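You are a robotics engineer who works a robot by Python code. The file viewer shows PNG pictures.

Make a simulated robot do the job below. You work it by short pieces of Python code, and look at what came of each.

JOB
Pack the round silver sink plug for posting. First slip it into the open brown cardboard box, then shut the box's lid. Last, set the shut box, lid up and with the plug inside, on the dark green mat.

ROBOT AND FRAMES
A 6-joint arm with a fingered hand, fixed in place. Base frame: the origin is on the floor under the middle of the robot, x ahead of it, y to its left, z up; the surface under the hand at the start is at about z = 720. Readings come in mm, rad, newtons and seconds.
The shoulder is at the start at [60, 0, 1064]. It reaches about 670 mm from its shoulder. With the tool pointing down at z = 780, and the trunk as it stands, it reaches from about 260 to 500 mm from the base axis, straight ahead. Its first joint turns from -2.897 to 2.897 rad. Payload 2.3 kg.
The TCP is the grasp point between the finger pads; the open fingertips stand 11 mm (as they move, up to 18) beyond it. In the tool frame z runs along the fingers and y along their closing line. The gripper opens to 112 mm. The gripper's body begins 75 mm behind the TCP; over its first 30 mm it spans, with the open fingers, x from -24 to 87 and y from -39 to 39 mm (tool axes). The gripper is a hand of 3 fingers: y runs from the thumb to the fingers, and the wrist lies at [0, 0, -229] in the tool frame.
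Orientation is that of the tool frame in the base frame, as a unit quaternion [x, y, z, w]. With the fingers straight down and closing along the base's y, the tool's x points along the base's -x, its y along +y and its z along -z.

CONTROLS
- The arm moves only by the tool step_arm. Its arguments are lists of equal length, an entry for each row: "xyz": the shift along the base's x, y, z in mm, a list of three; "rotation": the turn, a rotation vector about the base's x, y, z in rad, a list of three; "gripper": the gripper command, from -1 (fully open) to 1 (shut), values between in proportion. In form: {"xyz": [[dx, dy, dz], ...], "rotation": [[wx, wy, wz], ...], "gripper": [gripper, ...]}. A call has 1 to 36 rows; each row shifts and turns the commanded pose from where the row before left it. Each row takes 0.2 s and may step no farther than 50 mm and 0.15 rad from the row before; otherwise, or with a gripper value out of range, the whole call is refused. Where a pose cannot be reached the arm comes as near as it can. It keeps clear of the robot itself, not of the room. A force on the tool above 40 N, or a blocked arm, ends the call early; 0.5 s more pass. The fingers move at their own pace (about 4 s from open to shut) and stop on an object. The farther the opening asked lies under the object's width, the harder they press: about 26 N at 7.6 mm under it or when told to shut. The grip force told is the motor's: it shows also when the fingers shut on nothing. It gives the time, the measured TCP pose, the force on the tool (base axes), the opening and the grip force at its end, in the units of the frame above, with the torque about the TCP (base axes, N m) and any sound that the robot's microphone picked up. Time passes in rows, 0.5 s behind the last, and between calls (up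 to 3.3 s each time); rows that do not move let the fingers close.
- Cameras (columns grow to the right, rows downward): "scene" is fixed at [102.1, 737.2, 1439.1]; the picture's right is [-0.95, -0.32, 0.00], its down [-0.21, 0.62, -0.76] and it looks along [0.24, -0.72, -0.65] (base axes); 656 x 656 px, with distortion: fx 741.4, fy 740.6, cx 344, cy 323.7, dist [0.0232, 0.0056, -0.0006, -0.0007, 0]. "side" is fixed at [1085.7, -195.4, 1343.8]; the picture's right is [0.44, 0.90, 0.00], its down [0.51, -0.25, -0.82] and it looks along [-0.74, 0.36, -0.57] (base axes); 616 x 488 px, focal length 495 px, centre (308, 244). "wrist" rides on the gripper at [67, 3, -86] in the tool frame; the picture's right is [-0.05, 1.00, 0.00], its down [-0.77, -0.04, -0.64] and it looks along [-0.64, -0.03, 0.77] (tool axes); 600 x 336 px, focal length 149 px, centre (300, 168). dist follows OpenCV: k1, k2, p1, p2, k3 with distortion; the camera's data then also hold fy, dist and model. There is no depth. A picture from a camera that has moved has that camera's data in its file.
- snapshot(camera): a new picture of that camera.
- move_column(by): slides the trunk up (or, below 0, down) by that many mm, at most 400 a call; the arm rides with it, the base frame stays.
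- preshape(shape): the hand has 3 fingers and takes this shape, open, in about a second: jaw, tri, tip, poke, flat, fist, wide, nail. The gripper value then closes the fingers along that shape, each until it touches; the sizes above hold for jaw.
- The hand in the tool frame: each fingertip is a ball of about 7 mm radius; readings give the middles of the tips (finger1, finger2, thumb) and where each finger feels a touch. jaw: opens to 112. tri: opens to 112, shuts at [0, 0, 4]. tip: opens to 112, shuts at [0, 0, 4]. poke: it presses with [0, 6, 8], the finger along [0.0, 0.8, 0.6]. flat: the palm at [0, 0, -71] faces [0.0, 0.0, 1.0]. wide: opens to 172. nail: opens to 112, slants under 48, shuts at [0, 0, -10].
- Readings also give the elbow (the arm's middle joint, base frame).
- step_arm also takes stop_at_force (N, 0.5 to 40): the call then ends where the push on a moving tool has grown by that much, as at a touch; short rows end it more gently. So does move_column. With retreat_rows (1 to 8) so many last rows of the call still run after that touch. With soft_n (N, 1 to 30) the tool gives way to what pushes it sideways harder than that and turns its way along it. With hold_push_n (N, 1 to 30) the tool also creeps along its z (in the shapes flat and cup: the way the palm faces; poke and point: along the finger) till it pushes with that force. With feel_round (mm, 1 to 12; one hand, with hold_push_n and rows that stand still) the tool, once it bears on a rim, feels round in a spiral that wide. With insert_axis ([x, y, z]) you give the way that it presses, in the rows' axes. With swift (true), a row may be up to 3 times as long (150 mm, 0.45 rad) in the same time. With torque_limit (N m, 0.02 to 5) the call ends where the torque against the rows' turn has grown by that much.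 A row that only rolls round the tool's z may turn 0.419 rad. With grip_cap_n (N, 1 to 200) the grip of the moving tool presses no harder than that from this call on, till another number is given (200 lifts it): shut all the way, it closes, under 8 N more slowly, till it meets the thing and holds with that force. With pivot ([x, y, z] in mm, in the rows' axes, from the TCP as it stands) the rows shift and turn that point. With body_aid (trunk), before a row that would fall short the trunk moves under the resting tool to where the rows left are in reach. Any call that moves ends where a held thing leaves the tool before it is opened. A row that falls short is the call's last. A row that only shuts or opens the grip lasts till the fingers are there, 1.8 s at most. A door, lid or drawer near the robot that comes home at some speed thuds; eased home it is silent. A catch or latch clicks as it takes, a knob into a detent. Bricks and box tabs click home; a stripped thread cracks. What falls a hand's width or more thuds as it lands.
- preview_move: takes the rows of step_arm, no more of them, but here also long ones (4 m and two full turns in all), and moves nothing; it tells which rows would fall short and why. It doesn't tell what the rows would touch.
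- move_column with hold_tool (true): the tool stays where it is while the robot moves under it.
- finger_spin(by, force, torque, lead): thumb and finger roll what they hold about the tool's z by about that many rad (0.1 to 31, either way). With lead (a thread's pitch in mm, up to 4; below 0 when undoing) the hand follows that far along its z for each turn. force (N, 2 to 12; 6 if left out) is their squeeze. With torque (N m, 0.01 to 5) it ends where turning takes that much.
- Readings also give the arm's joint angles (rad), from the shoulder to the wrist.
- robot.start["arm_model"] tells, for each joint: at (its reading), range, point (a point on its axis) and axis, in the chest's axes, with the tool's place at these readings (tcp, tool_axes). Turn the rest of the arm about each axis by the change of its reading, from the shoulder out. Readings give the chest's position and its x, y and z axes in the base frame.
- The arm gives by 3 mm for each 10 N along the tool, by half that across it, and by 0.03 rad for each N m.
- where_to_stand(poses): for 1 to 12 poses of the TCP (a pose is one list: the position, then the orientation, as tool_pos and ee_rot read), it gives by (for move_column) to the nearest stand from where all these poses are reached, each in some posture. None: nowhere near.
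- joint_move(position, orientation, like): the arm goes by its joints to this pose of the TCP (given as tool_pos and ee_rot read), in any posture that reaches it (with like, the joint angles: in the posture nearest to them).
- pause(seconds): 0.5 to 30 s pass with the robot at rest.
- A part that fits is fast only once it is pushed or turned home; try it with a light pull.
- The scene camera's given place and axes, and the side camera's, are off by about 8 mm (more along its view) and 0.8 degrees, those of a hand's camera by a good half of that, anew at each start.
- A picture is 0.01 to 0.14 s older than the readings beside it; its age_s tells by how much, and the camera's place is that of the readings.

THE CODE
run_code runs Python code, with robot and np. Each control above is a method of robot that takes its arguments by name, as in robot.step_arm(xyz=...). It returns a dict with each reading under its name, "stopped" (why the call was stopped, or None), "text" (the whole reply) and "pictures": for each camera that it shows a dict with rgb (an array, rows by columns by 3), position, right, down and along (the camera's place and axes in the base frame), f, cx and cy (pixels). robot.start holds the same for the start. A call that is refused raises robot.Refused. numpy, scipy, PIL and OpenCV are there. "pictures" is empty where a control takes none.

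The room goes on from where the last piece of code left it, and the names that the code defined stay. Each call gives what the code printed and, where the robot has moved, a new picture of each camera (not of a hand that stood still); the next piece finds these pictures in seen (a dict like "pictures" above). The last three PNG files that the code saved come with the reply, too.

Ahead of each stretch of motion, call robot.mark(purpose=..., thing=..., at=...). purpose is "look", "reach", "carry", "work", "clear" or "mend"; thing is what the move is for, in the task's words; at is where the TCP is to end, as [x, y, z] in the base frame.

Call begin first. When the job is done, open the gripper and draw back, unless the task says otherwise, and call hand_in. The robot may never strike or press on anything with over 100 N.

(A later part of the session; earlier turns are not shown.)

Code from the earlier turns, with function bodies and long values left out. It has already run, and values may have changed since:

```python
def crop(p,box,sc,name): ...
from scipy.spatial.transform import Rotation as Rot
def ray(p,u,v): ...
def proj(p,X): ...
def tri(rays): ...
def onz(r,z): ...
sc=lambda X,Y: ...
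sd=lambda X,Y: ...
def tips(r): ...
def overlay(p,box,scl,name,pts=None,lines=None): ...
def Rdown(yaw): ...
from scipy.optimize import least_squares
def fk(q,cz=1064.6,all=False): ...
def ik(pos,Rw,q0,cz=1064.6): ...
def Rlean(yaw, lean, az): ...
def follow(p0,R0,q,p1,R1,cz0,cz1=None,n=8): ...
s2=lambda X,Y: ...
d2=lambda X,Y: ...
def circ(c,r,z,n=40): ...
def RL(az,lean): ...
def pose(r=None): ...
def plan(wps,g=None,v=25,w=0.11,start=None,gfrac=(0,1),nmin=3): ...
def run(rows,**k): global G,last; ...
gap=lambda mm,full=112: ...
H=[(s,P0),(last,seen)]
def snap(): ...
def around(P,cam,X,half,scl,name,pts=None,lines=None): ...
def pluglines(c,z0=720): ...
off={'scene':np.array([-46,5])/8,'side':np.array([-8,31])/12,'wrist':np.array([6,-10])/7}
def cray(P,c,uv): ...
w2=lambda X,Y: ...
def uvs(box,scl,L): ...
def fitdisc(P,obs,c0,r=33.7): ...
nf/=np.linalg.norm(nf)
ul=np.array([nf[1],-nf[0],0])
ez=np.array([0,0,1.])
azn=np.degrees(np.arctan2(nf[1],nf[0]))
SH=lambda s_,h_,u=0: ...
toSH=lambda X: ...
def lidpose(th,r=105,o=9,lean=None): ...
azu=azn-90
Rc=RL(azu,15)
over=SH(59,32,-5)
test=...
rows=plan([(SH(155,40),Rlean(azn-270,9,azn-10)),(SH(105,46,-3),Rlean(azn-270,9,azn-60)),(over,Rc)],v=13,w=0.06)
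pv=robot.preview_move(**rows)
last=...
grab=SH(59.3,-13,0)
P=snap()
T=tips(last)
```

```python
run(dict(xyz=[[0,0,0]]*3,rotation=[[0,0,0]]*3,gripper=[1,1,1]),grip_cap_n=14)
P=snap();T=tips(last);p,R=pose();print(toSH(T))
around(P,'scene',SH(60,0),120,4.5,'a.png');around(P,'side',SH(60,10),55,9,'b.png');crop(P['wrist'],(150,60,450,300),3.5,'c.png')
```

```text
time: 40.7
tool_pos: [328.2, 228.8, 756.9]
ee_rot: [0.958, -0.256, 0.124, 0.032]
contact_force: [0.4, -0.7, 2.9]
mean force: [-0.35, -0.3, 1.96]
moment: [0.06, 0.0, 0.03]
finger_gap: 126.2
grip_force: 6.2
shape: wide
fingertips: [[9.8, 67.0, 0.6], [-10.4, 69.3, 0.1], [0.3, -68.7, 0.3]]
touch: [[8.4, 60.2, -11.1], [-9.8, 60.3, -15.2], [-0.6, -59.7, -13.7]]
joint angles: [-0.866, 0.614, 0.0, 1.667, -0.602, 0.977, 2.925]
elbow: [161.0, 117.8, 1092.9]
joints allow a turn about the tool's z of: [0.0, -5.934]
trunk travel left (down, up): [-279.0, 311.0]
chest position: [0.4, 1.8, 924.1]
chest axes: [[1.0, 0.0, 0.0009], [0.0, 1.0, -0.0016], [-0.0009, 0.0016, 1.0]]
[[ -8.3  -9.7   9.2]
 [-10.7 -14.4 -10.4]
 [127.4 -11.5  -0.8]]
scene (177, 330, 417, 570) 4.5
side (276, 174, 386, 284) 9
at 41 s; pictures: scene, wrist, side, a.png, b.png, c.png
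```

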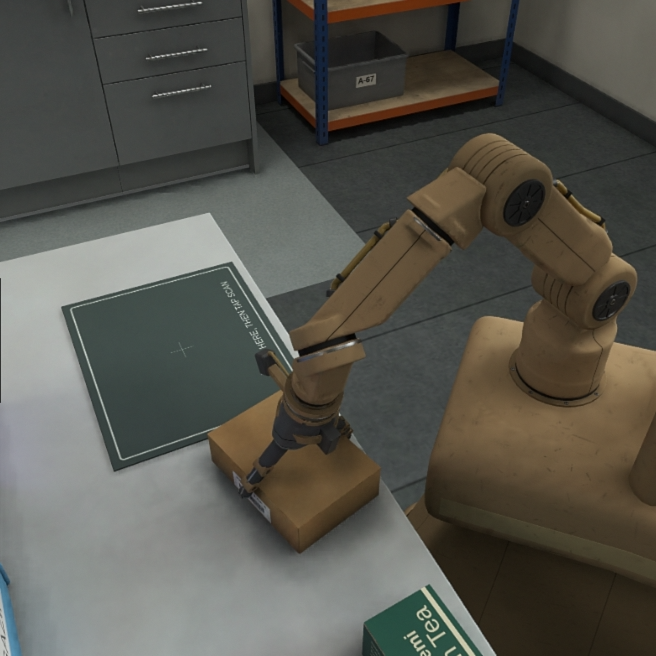

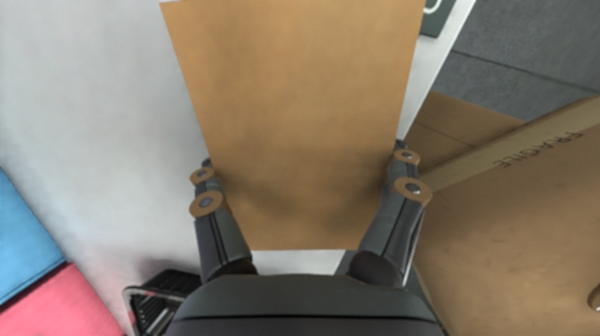

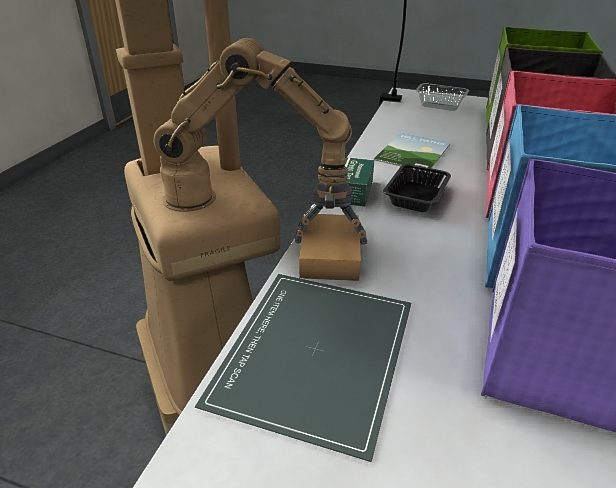

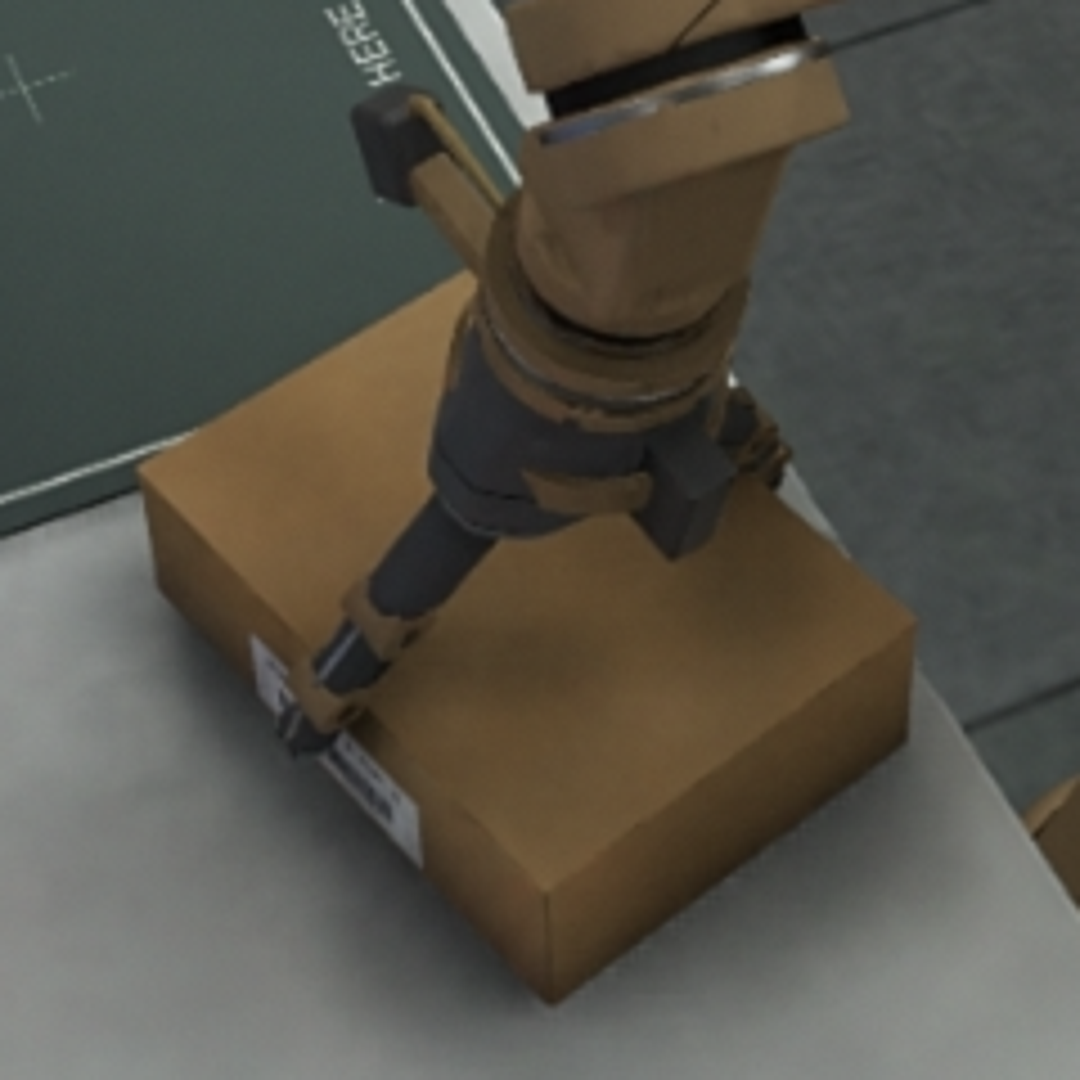

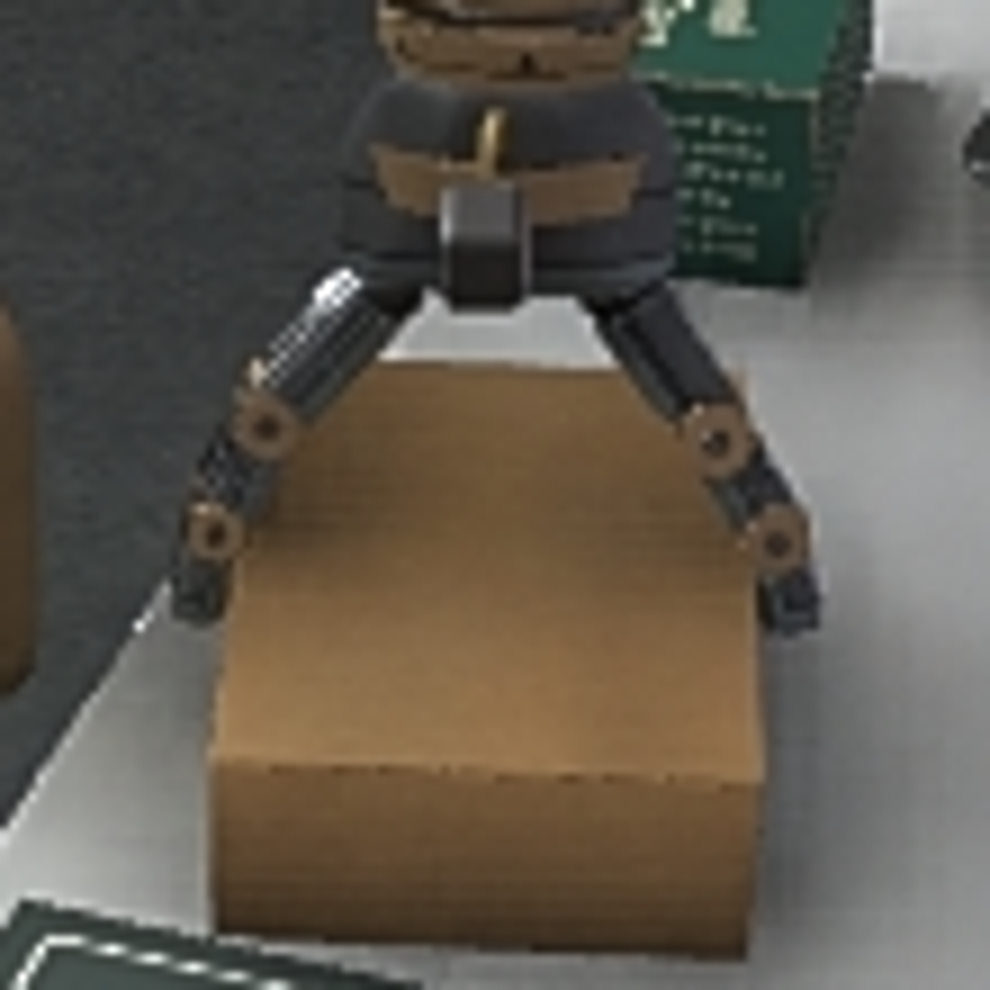

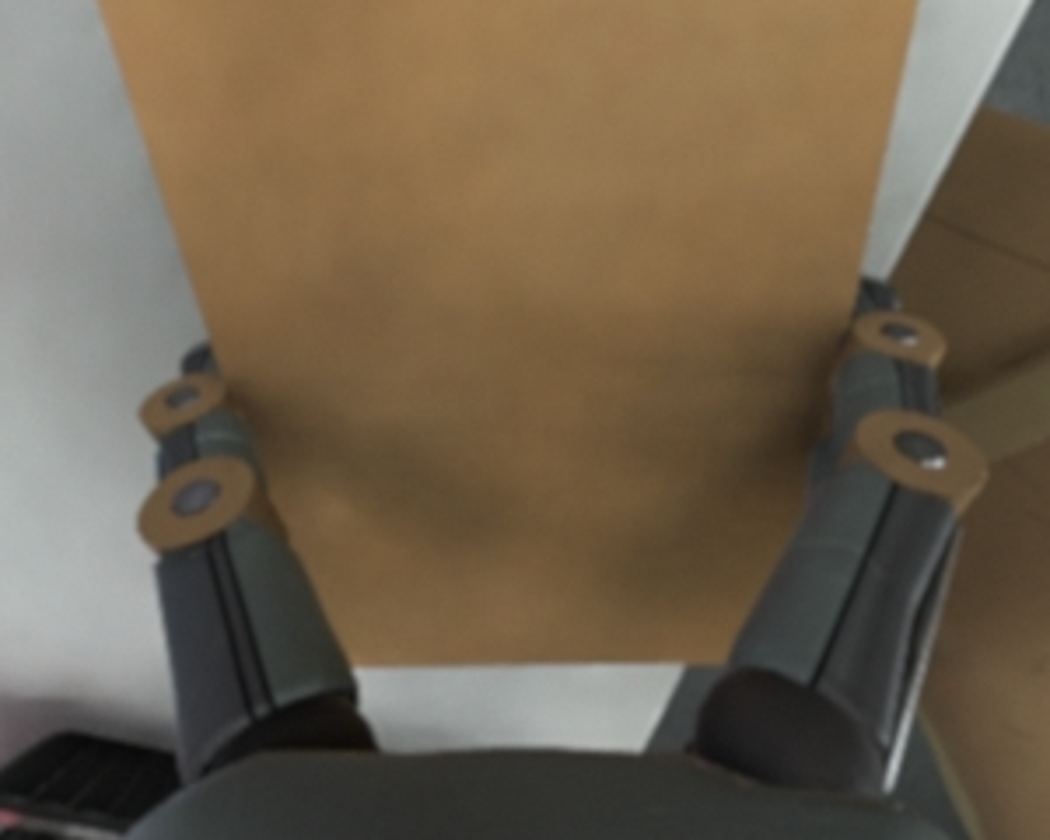

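```python
dest=np.array([542,73,758.])
robot.mark(purpose='carry',thing='shut brown cardboard box',at=dest.tolist())
p,R=pose()
run(dict(xyz=[[0,0,d] for d in (1.5,3,4,4,3)],rotation=[[0,0,0]]*5,gripper=[1]*5))
P=snap();T=tips(last);p,R=pose();print(toSH(T))
around(P,'scene',SH(60,0),120,4.5,'a.png');around(P,'side',SH(60,10),55,9,'b.png');crop(P['wrist'],(150,60,450,300),3.5,'c.png')
```

```text
time: 42.1
tool_pos: [328.8, 228.8, 770.4]
ee_rot: [0.958, -0.256, 0.124, 0.033]
contact_force: [-0.2, -1.1, -1.1]
moment: [0.01, -0.04, -0.03]
finger_gap: 120.1
grip_force: 13.7
shape: wide
fingertips: [[10.0, 65.9, 2.1], [-9.7, 66.5, 1.9], [0.7, -67.0, 1.5]]
touch: [[9.6, 59.6, -4.9], [-9.4, 59.5, -9.1], [-0.2, -59.7, -7.8]]
joint angles: [-0.867, 0.583, 0.0, 1.648, -0.607, 1.038, 2.89]
elbow: [157.3, 117.3, 1099.0]
joints allow a turn about the tool's z of: [0.0, -5.76]
trunk travel left (down, up): [-279.0, 311.0]
chest position: [0.8, 2.2, 924.0]
chest axes: [[1.0, 0.0, 0.0005], [0.0, 1.0, -0.002], [-0.0005, 0.002, 1.0]]
[[ -6.9   2.5  10.3]
 [ -7.6  -2.3  -8.8]
 [126.    0.8   0.4]]
scene (177, 330, 417, 570) 4.5
side (276, 174, 386, 284) 9
at 42 s; pictures: scene, wrist, side, a.png, b.png, c.png
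```

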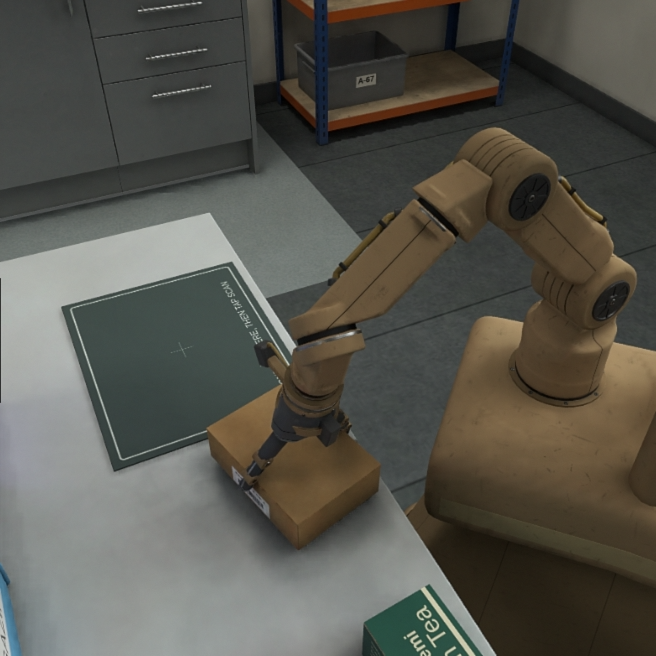

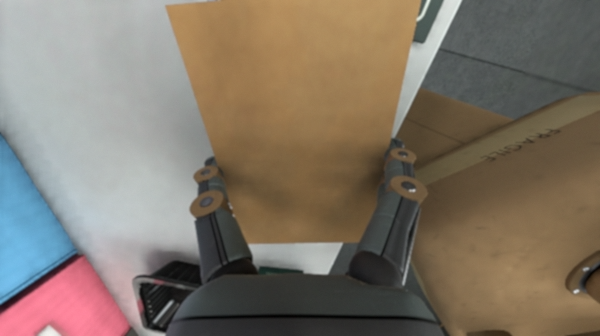

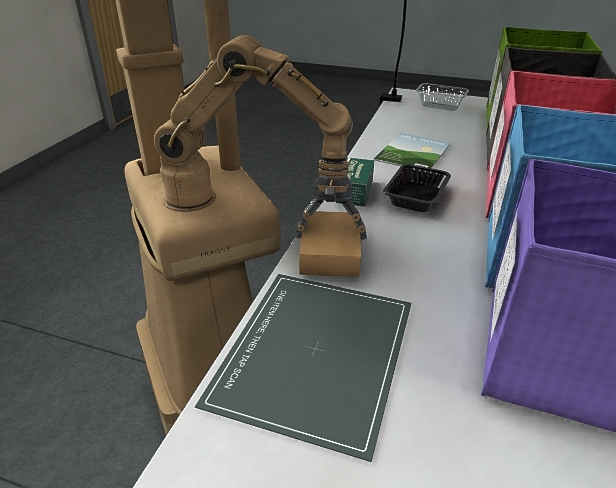

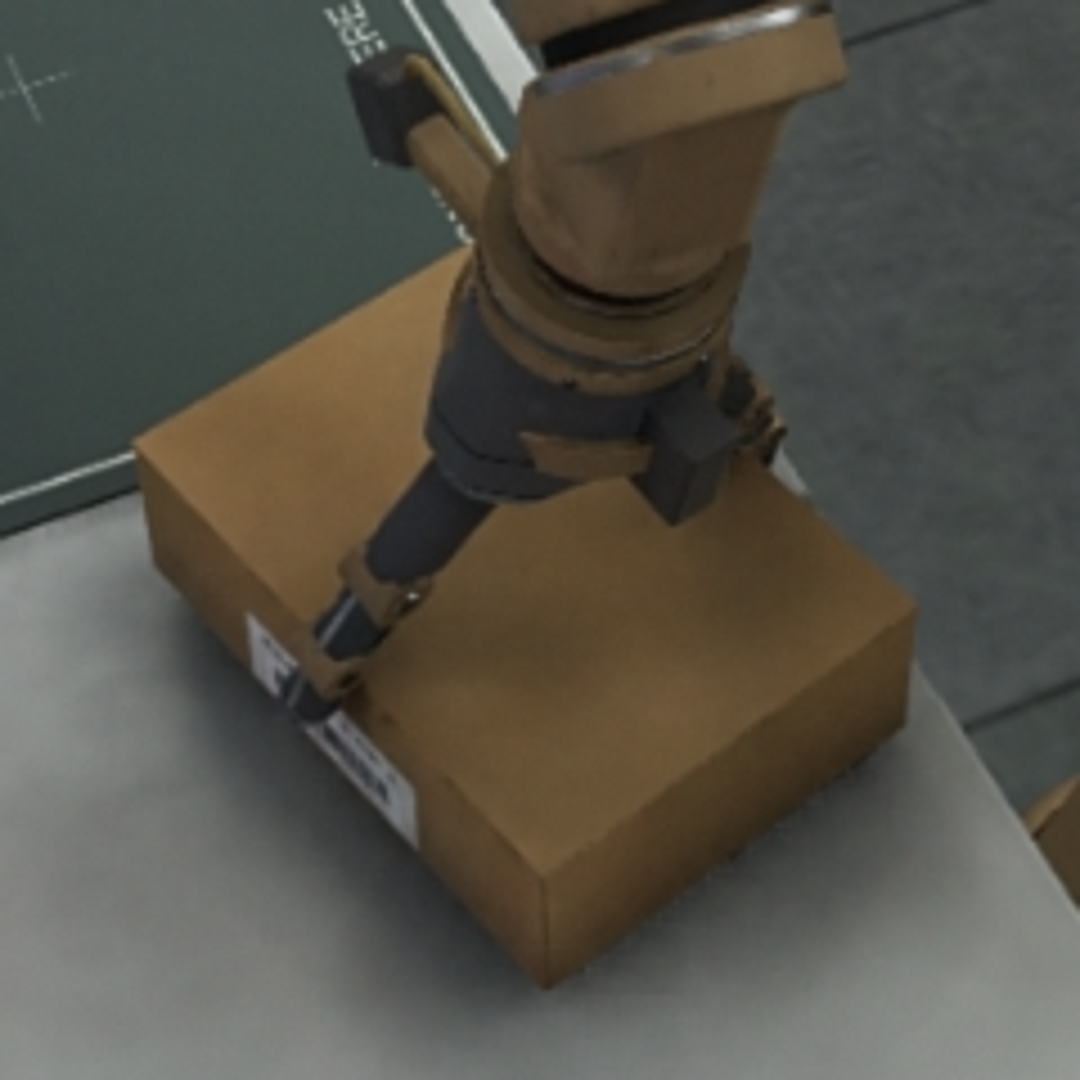

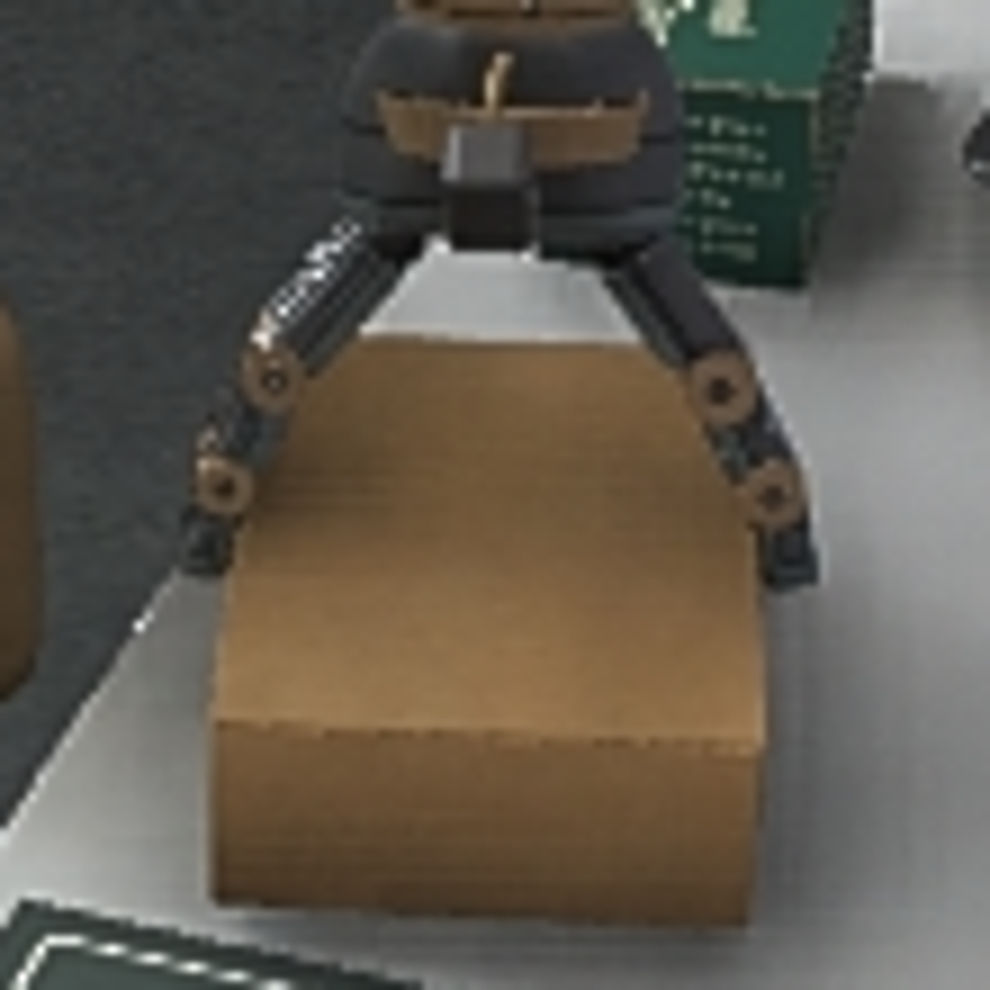

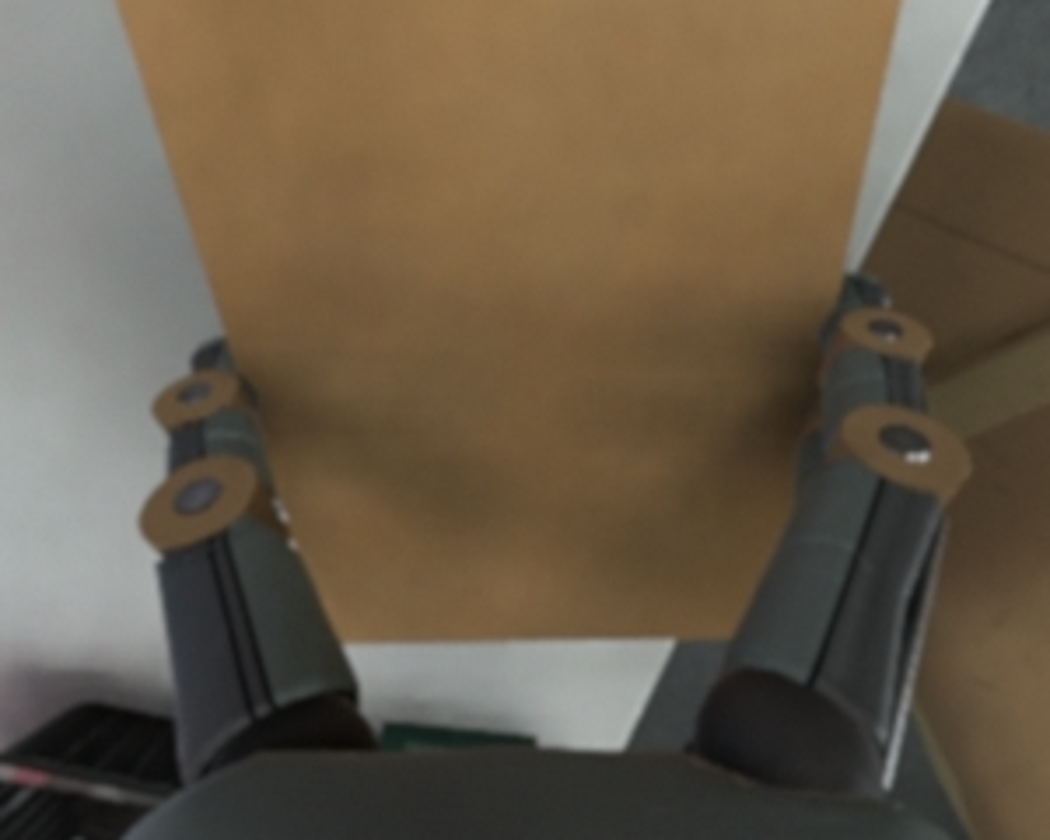

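```python
def edges(img):
    a=np.array(img).astype(float);m=a[...,0]-a[...,2]
    out=[]
    col=m[225:262,280:330].mean(1);h=(col[:5].mean()+col[-5:].mean())/2;i=np.argmax(col<h);out.append(225+i-1+(col[i-1]-h)/(col[i-1]-col[i]))
    row=m[58:62,150:215].mean(0);h=(row[:5].mean()+row[-5:].mean())/2;i=np.argmax(row>h);out.append(150+i-1+(h-row[i-1])/(row[i]-row[i-1]))
    return np.round(out,2).tolist()
r=robot.snapshot(camera='wrist');print(r['text'])
print(edges(H[-2][1]['wrist']['rgb']),edges(P['wrist']['rgb']),edges(seen['wrist']['rgb']),edges(r['pictures']['wrist']['rgb']))
p,R=pose()
Rm=Rot.from_euler('z',8,degrees=True)*R
rows=plan([(p+[18,-11,9],R),([440,152,784],Rot.from_euler('z',4,degrees=True)*R),([538,75,778],Rm)],v=15)
print(len(rows['xyz']),robot.preview_move(**rows)['text'],(p+np.cumsum(rows['xyz'],0))[:,2])
print(ik([538,75,778],Rm,last['joint angles'],923)[0].round(2).tolist())
mc=np.array([561.8,73.4]);a=np.radians(azu+8)
for i in (-1,1):
    for j in (-1,1):
        c=np.array([538,75])+i*85*np.array([np.cos(a),np.sin(a)])+j*60*np.array([-np.sin(a),np.cos(a)])-mc
        print(round(c@[.7071,-.7071]),round(c@[.7071,.7071]))
```

```text
taken
[249.25, 177.32] [242.3, 182.54] [242.3, 182.57] [242.27, 182.5]
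20 every row is in reach
fingertips at the last pose, as now bent (base frame): [[523.0, 10.0, 779.0], [505.0, 17.0, 774.0], [564.0, 137.0, 777.0]] [772.4 776.4 781.3 784.6 786.6 787.5 787.5 786.8 785.8 784.5 783.3 782.3
 781.4 780.7 780.  779.5 778.9 778.5 778.2 778. ]
[-0.23, 1.16, 0.0, 0.5, -0.6, 1.52, 1.77]
-73 -104
-120 7
84 -38
37 73
at 42 s; pictures: scene, wrist, side
```

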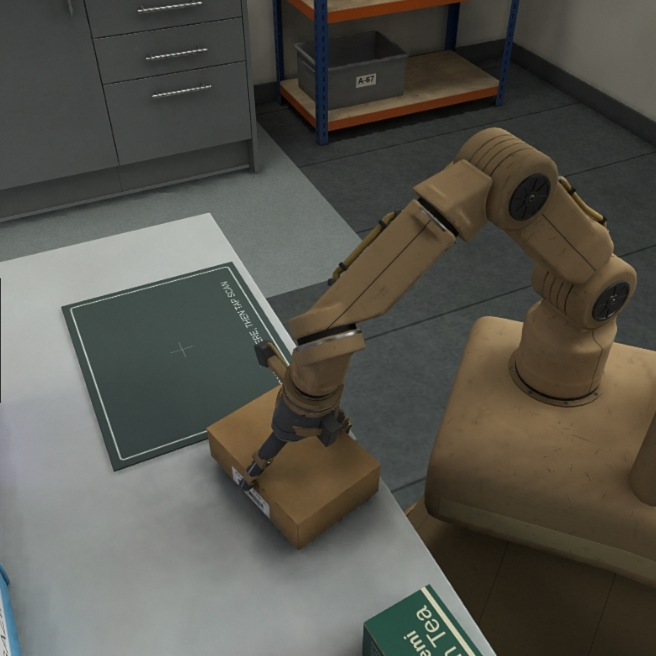

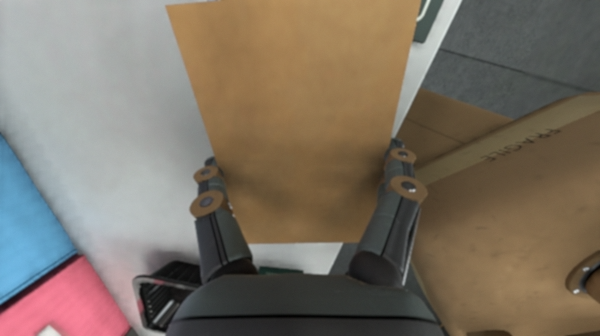

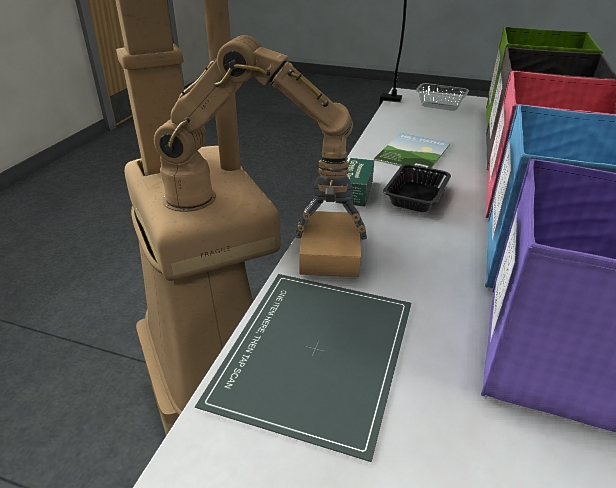

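```python
robot.mark(purpose='carry',thing='shut brown cardboard box',at=[540,74,764])
run(rows)
P=snap();print(edges(P['wrist']['rgb']));p,R=pose()
around(P,'scene',p,110,4.5,'a.png');around(P,'side',p,75,7,'b.png')
```

```text
time: 46.6
tool_pos: [538.0, 74.5, 781.4]
ee_rot: [0.973, -0.191, 0.129, 0.025]
contact_force: [-1.9, -1.8, 5.5]
moment: [0.23, -0.13, -0.05]
finger_gap: 106.8
grip_force: 14.1
shape: wide
fingertips: [[10.1, 61.8, 3.9], [-9.6, 62.4, 2.7], [-0.1, -63.3, 2.8]]
touch: [[8.4, 55.8, 0.2], [-9.9, 57.5, 0.1], [-0.9, -62.4, 7.8]]
joint angles: [-0.222, 1.157, 0.0, 0.494, -0.597, 1.518, 1.766]
elbow: [274.8, 46.5, 992.0]
joints allow a turn about the tool's z of: [1.222, -4.712]
trunk travel left (down, up): [-279.0, 311.0]
chest position: [0.6, 1.3, 924.2]
chest axes: [[1.0, -0.0001, 0.0008], [0.0001, 1.0, -0.0011], [-0.0008, 0.0011, 1.0]]
[238.53, 195.15]
scene (85, 212, 305, 432) 4.5
side (233, 236, 383, 386) 7
at 47 s; pictures: scene, wrist, side, a.png, b.png
```

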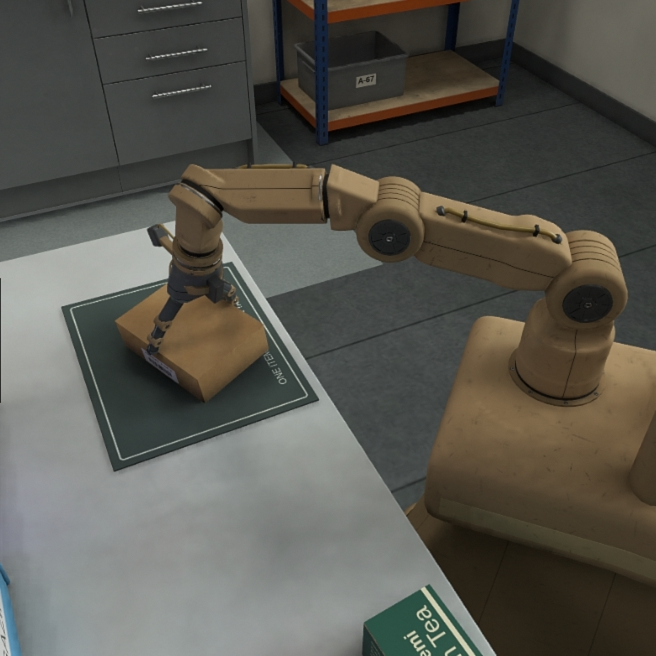

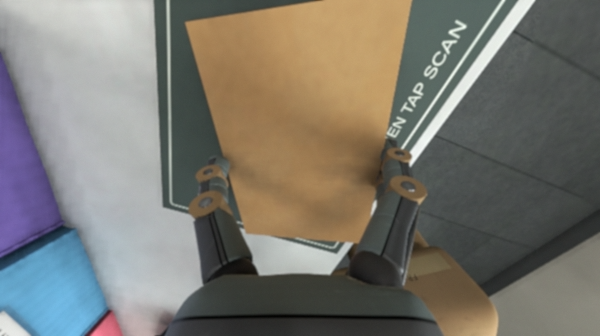

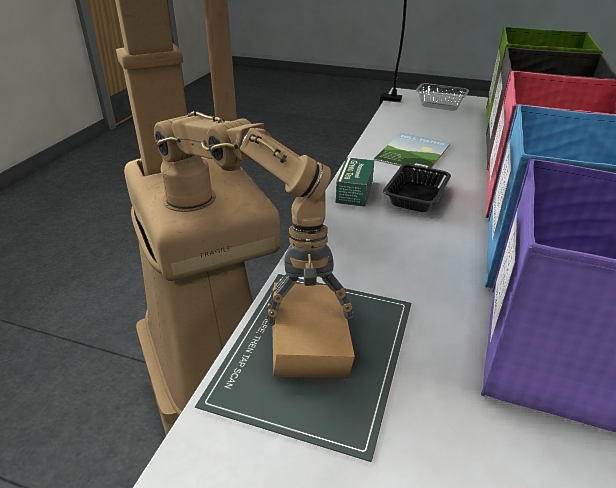

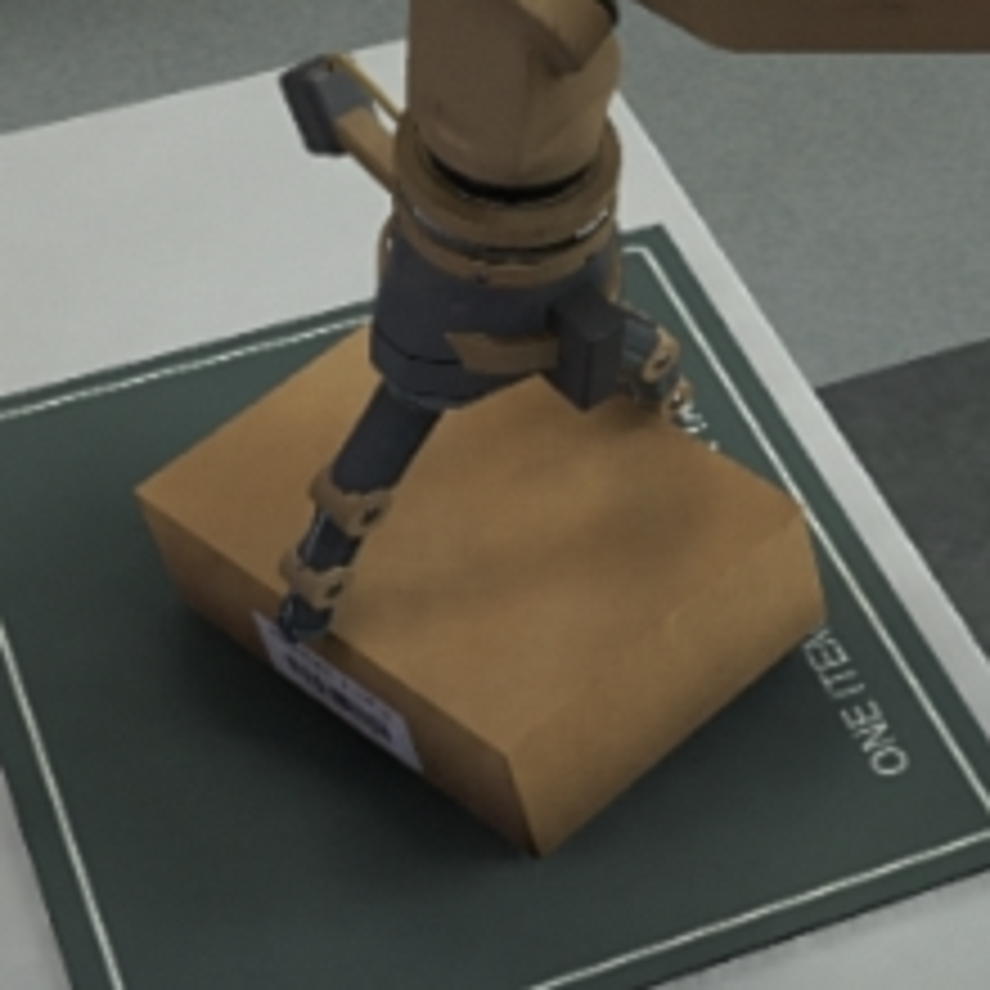

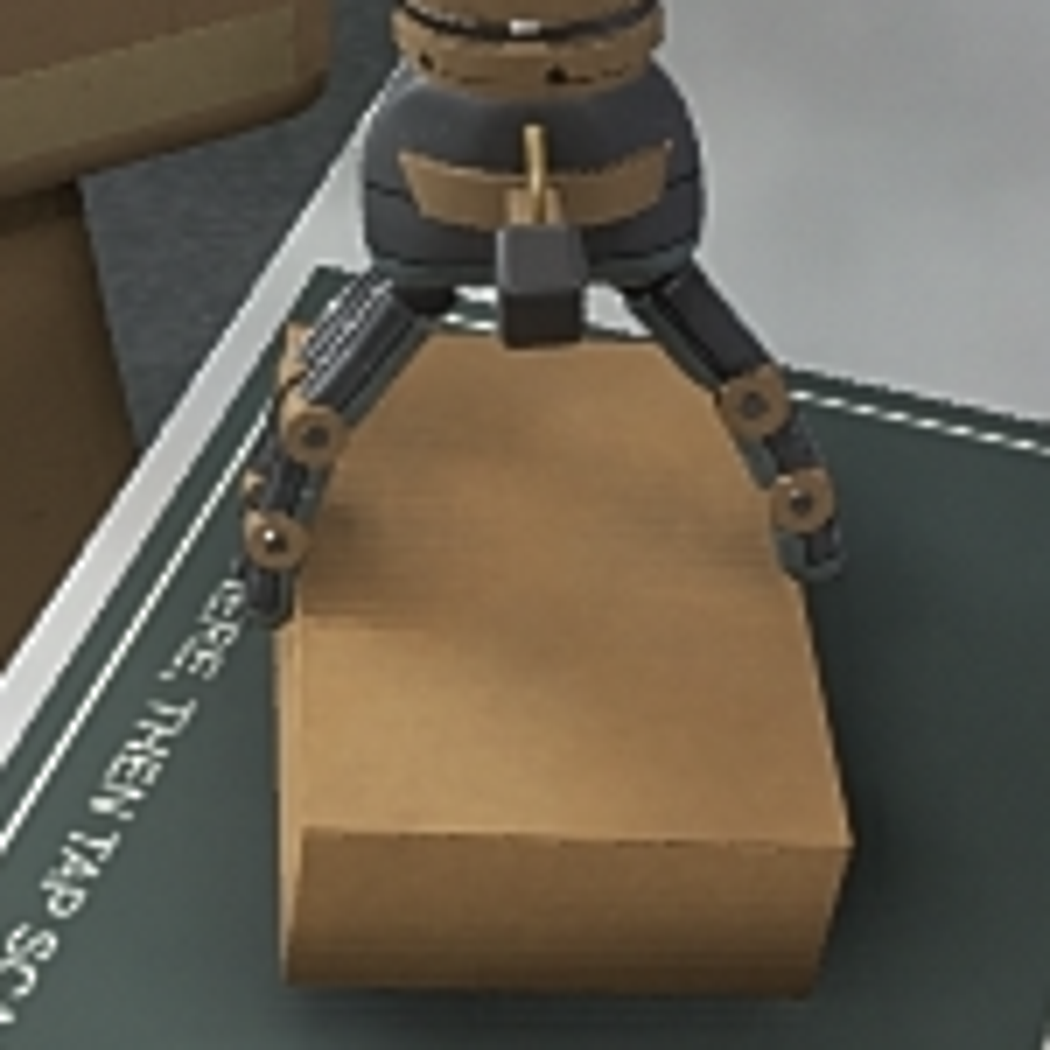

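```python
MB={'A':[59.2,84.6,0],'B':[-59.2,84.6,0],'C':[-59.2,-84.6,0],'D':[59.2,-84.6,0]}
for k in list(MB): MB[k+'b']=MB[k][:2]+[-47.5]
MBw={k:v[0]*nf+v[1]*ul+v[2]*ez for k,v in MB.items()}
def fitbox(P,obs,c0):
    def f(x):
        Rr=Rot.from_rotvec(x[3:]);return np.concatenate([proj(P[c],x[:3]+Rr.apply(MBw[k]))[0]+off[c]-np.array(uv) for c,k,uv in obs])
    r=least_squares(f,np.r_[c0,0,0,0.1]);Rr=Rot.from_rotvec(r.x[3:])
    print('centre top',r.x[:3],'tilt',np.degrees(np.arccos(Rr.apply(ez)[2])).round(1),'rms',np.std(r.fun).round(2))
    return {k:r.x[:3]+Rr.apply(v) for k,v in MBw.items()}
obs=[('scene',k,uv) for k,uv in zip(['A','D','C','Db','Cb','Ab'],uvs((85,212),4.5,[(135,490),(505,755),(803,503),(540,857),(828,612),(185,605)]))]
obs+=[('side',k,uv) for k,uv in zip(['A','B','Ab','Bb'],uvs((233,236),7,[(853,845),(303,827),(808,995),(285,982)]))]
obs+=[('wrist','A',(185,21.5)),('wrist','D',(244,233))]
for k,v in fitbox(P,obs,[540,75,780]).items(): print(k,v)
print(tips(last))
```

```text
centre top [541.5  76.7 780.1] tilt 7.3 rms 1.51
A [641.7 100.1 772.1]
B [598.5  -9.1 787.2]
C [441.2  53.3 788.1]
D [484.4 162.5 773. ]
Ab [639.2  94.6 725. ]
Bb [596.1 -14.6 740.1]
Cb [438.8  47.7 741. ]
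Db [481.9 156.9 725.9]
[[524.6  13.2 780.2]
 [506.5  20.  776.3]
 [562.5 132.9 778.7]]
at 47 s; pictures: none, as the robot has not moved
```

```python
p,R=pose();piv=np.array([560.5,125.8,725.]);a=np.radians(-21.7);ax=np.array([np.cos(a),np.sin(a),0])
ang=np.radians(7.0);wt=np.array([1,2,2,2,1.5,1]);wt=wt/wt.sum()
endp=piv+Rot.from_rotvec(ax*ang).apply(p-piv);print(endp)
robot.mark(purpose='carry',thing='shut brown cardboard box',at=endp.tolist())
rows=dict(xyz=[[0,0,0]]*6,rotation=[(ax*ang*w).tolist() for w in wt],gripper=[1]*6)
run(rows,pivot=(piv-p).tolist(),stop_at_force=10)
P=snap();around(P,'side',p,75,7,'c.png')
robot.mark(purpose='clear',thing='shut brown cardboard box',at=list(last['tool_pos']))
run(dict(xyz=[[0,0,0]],rotation=[[0,0,0]],gripper=[gap(150,172)]))
P=snap();p,R=pose()
around(P,'scene',p,110,4.5,'a.png');around(P,'side',p,75,7,'b.png')
```

```text
[535.6  68.5 774.2]
time: 48.1
tool_pos: [536.0, 69.7, 775.1]
ee_rot: [0.969, -0.199, 0.142, -0.036]
contact_force: [-1.2, -2.8, 6.2]
moment: [0.25, -0.11, 0.02]
finger_gap: 105.0
grip_force: 14.0
shape: wide
fingertips: [[10.0, 56.9, 4.8], [-9.6, 58.2, 4.1], [0.1, -60.4, 3.6]]
touch: [[9.7, 53.6, 5.1], [-10.0, 55.2, 4.2], [-1.3, -61.3, 8.3]]
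joint angles: [-0.157, 0.965, 0.0, 0.916, -0.346, 1.134, 1.841]
elbow: [263.7, 31.5, 1028.8]
joints allow a turn about the tool's z of: [1.047, -4.712]
trunk travel left (down, up): [-279.0, 311.0]
chest position: [-0.8, 0.9, 923.0]
chest axes: [[1.0, 0.0001, 0.0009], [-0.0001, 1.0, -0.0008], [-0.0009, 0.0008, 1.0]]
side (233, 236, 383, 386) 7
time: 49.8
tool_pos: [536.4, 69.6, 775.0]
ee_rot: [0.969, -0.199, 0.142, -0.036]
contact_force: [0.5, -0.2, -0.5]
mean force: [-0.41, -1.27, 2.77]
moment: [-0.02, -0.01, 0.0]
finger_gap: 150.6
grip_force: 0.1
shape: wide
fingertips: [[9.2, 80.5, -7.8], [-9.2, 82.7, -7.3], [0.2, -82.8, -9.9]]
joint angles: [-0.157, 0.96, 0.0, 0.923, -0.344, 1.129, 1.841]
elbow: [261.8, 29.6, 1030.3]
joints allow a turn about the tool's z of: [1.047, -4.712]
trunk travel left (down, up): [-279.0, 311.0]
chest position: [0.6, 0.8, 922.6]
chest axes: [[1.0, 0.0001, 0.0], [-0.0001, 1.0, -0.0014], [0.0, 0.0014, 1.0]]
scene (88, 213, 308, 433) 4.5
side (230, 239, 380, 389) 7
at 50 s; pictures: scene, wrist, side, c.png, a.png, b.png
```

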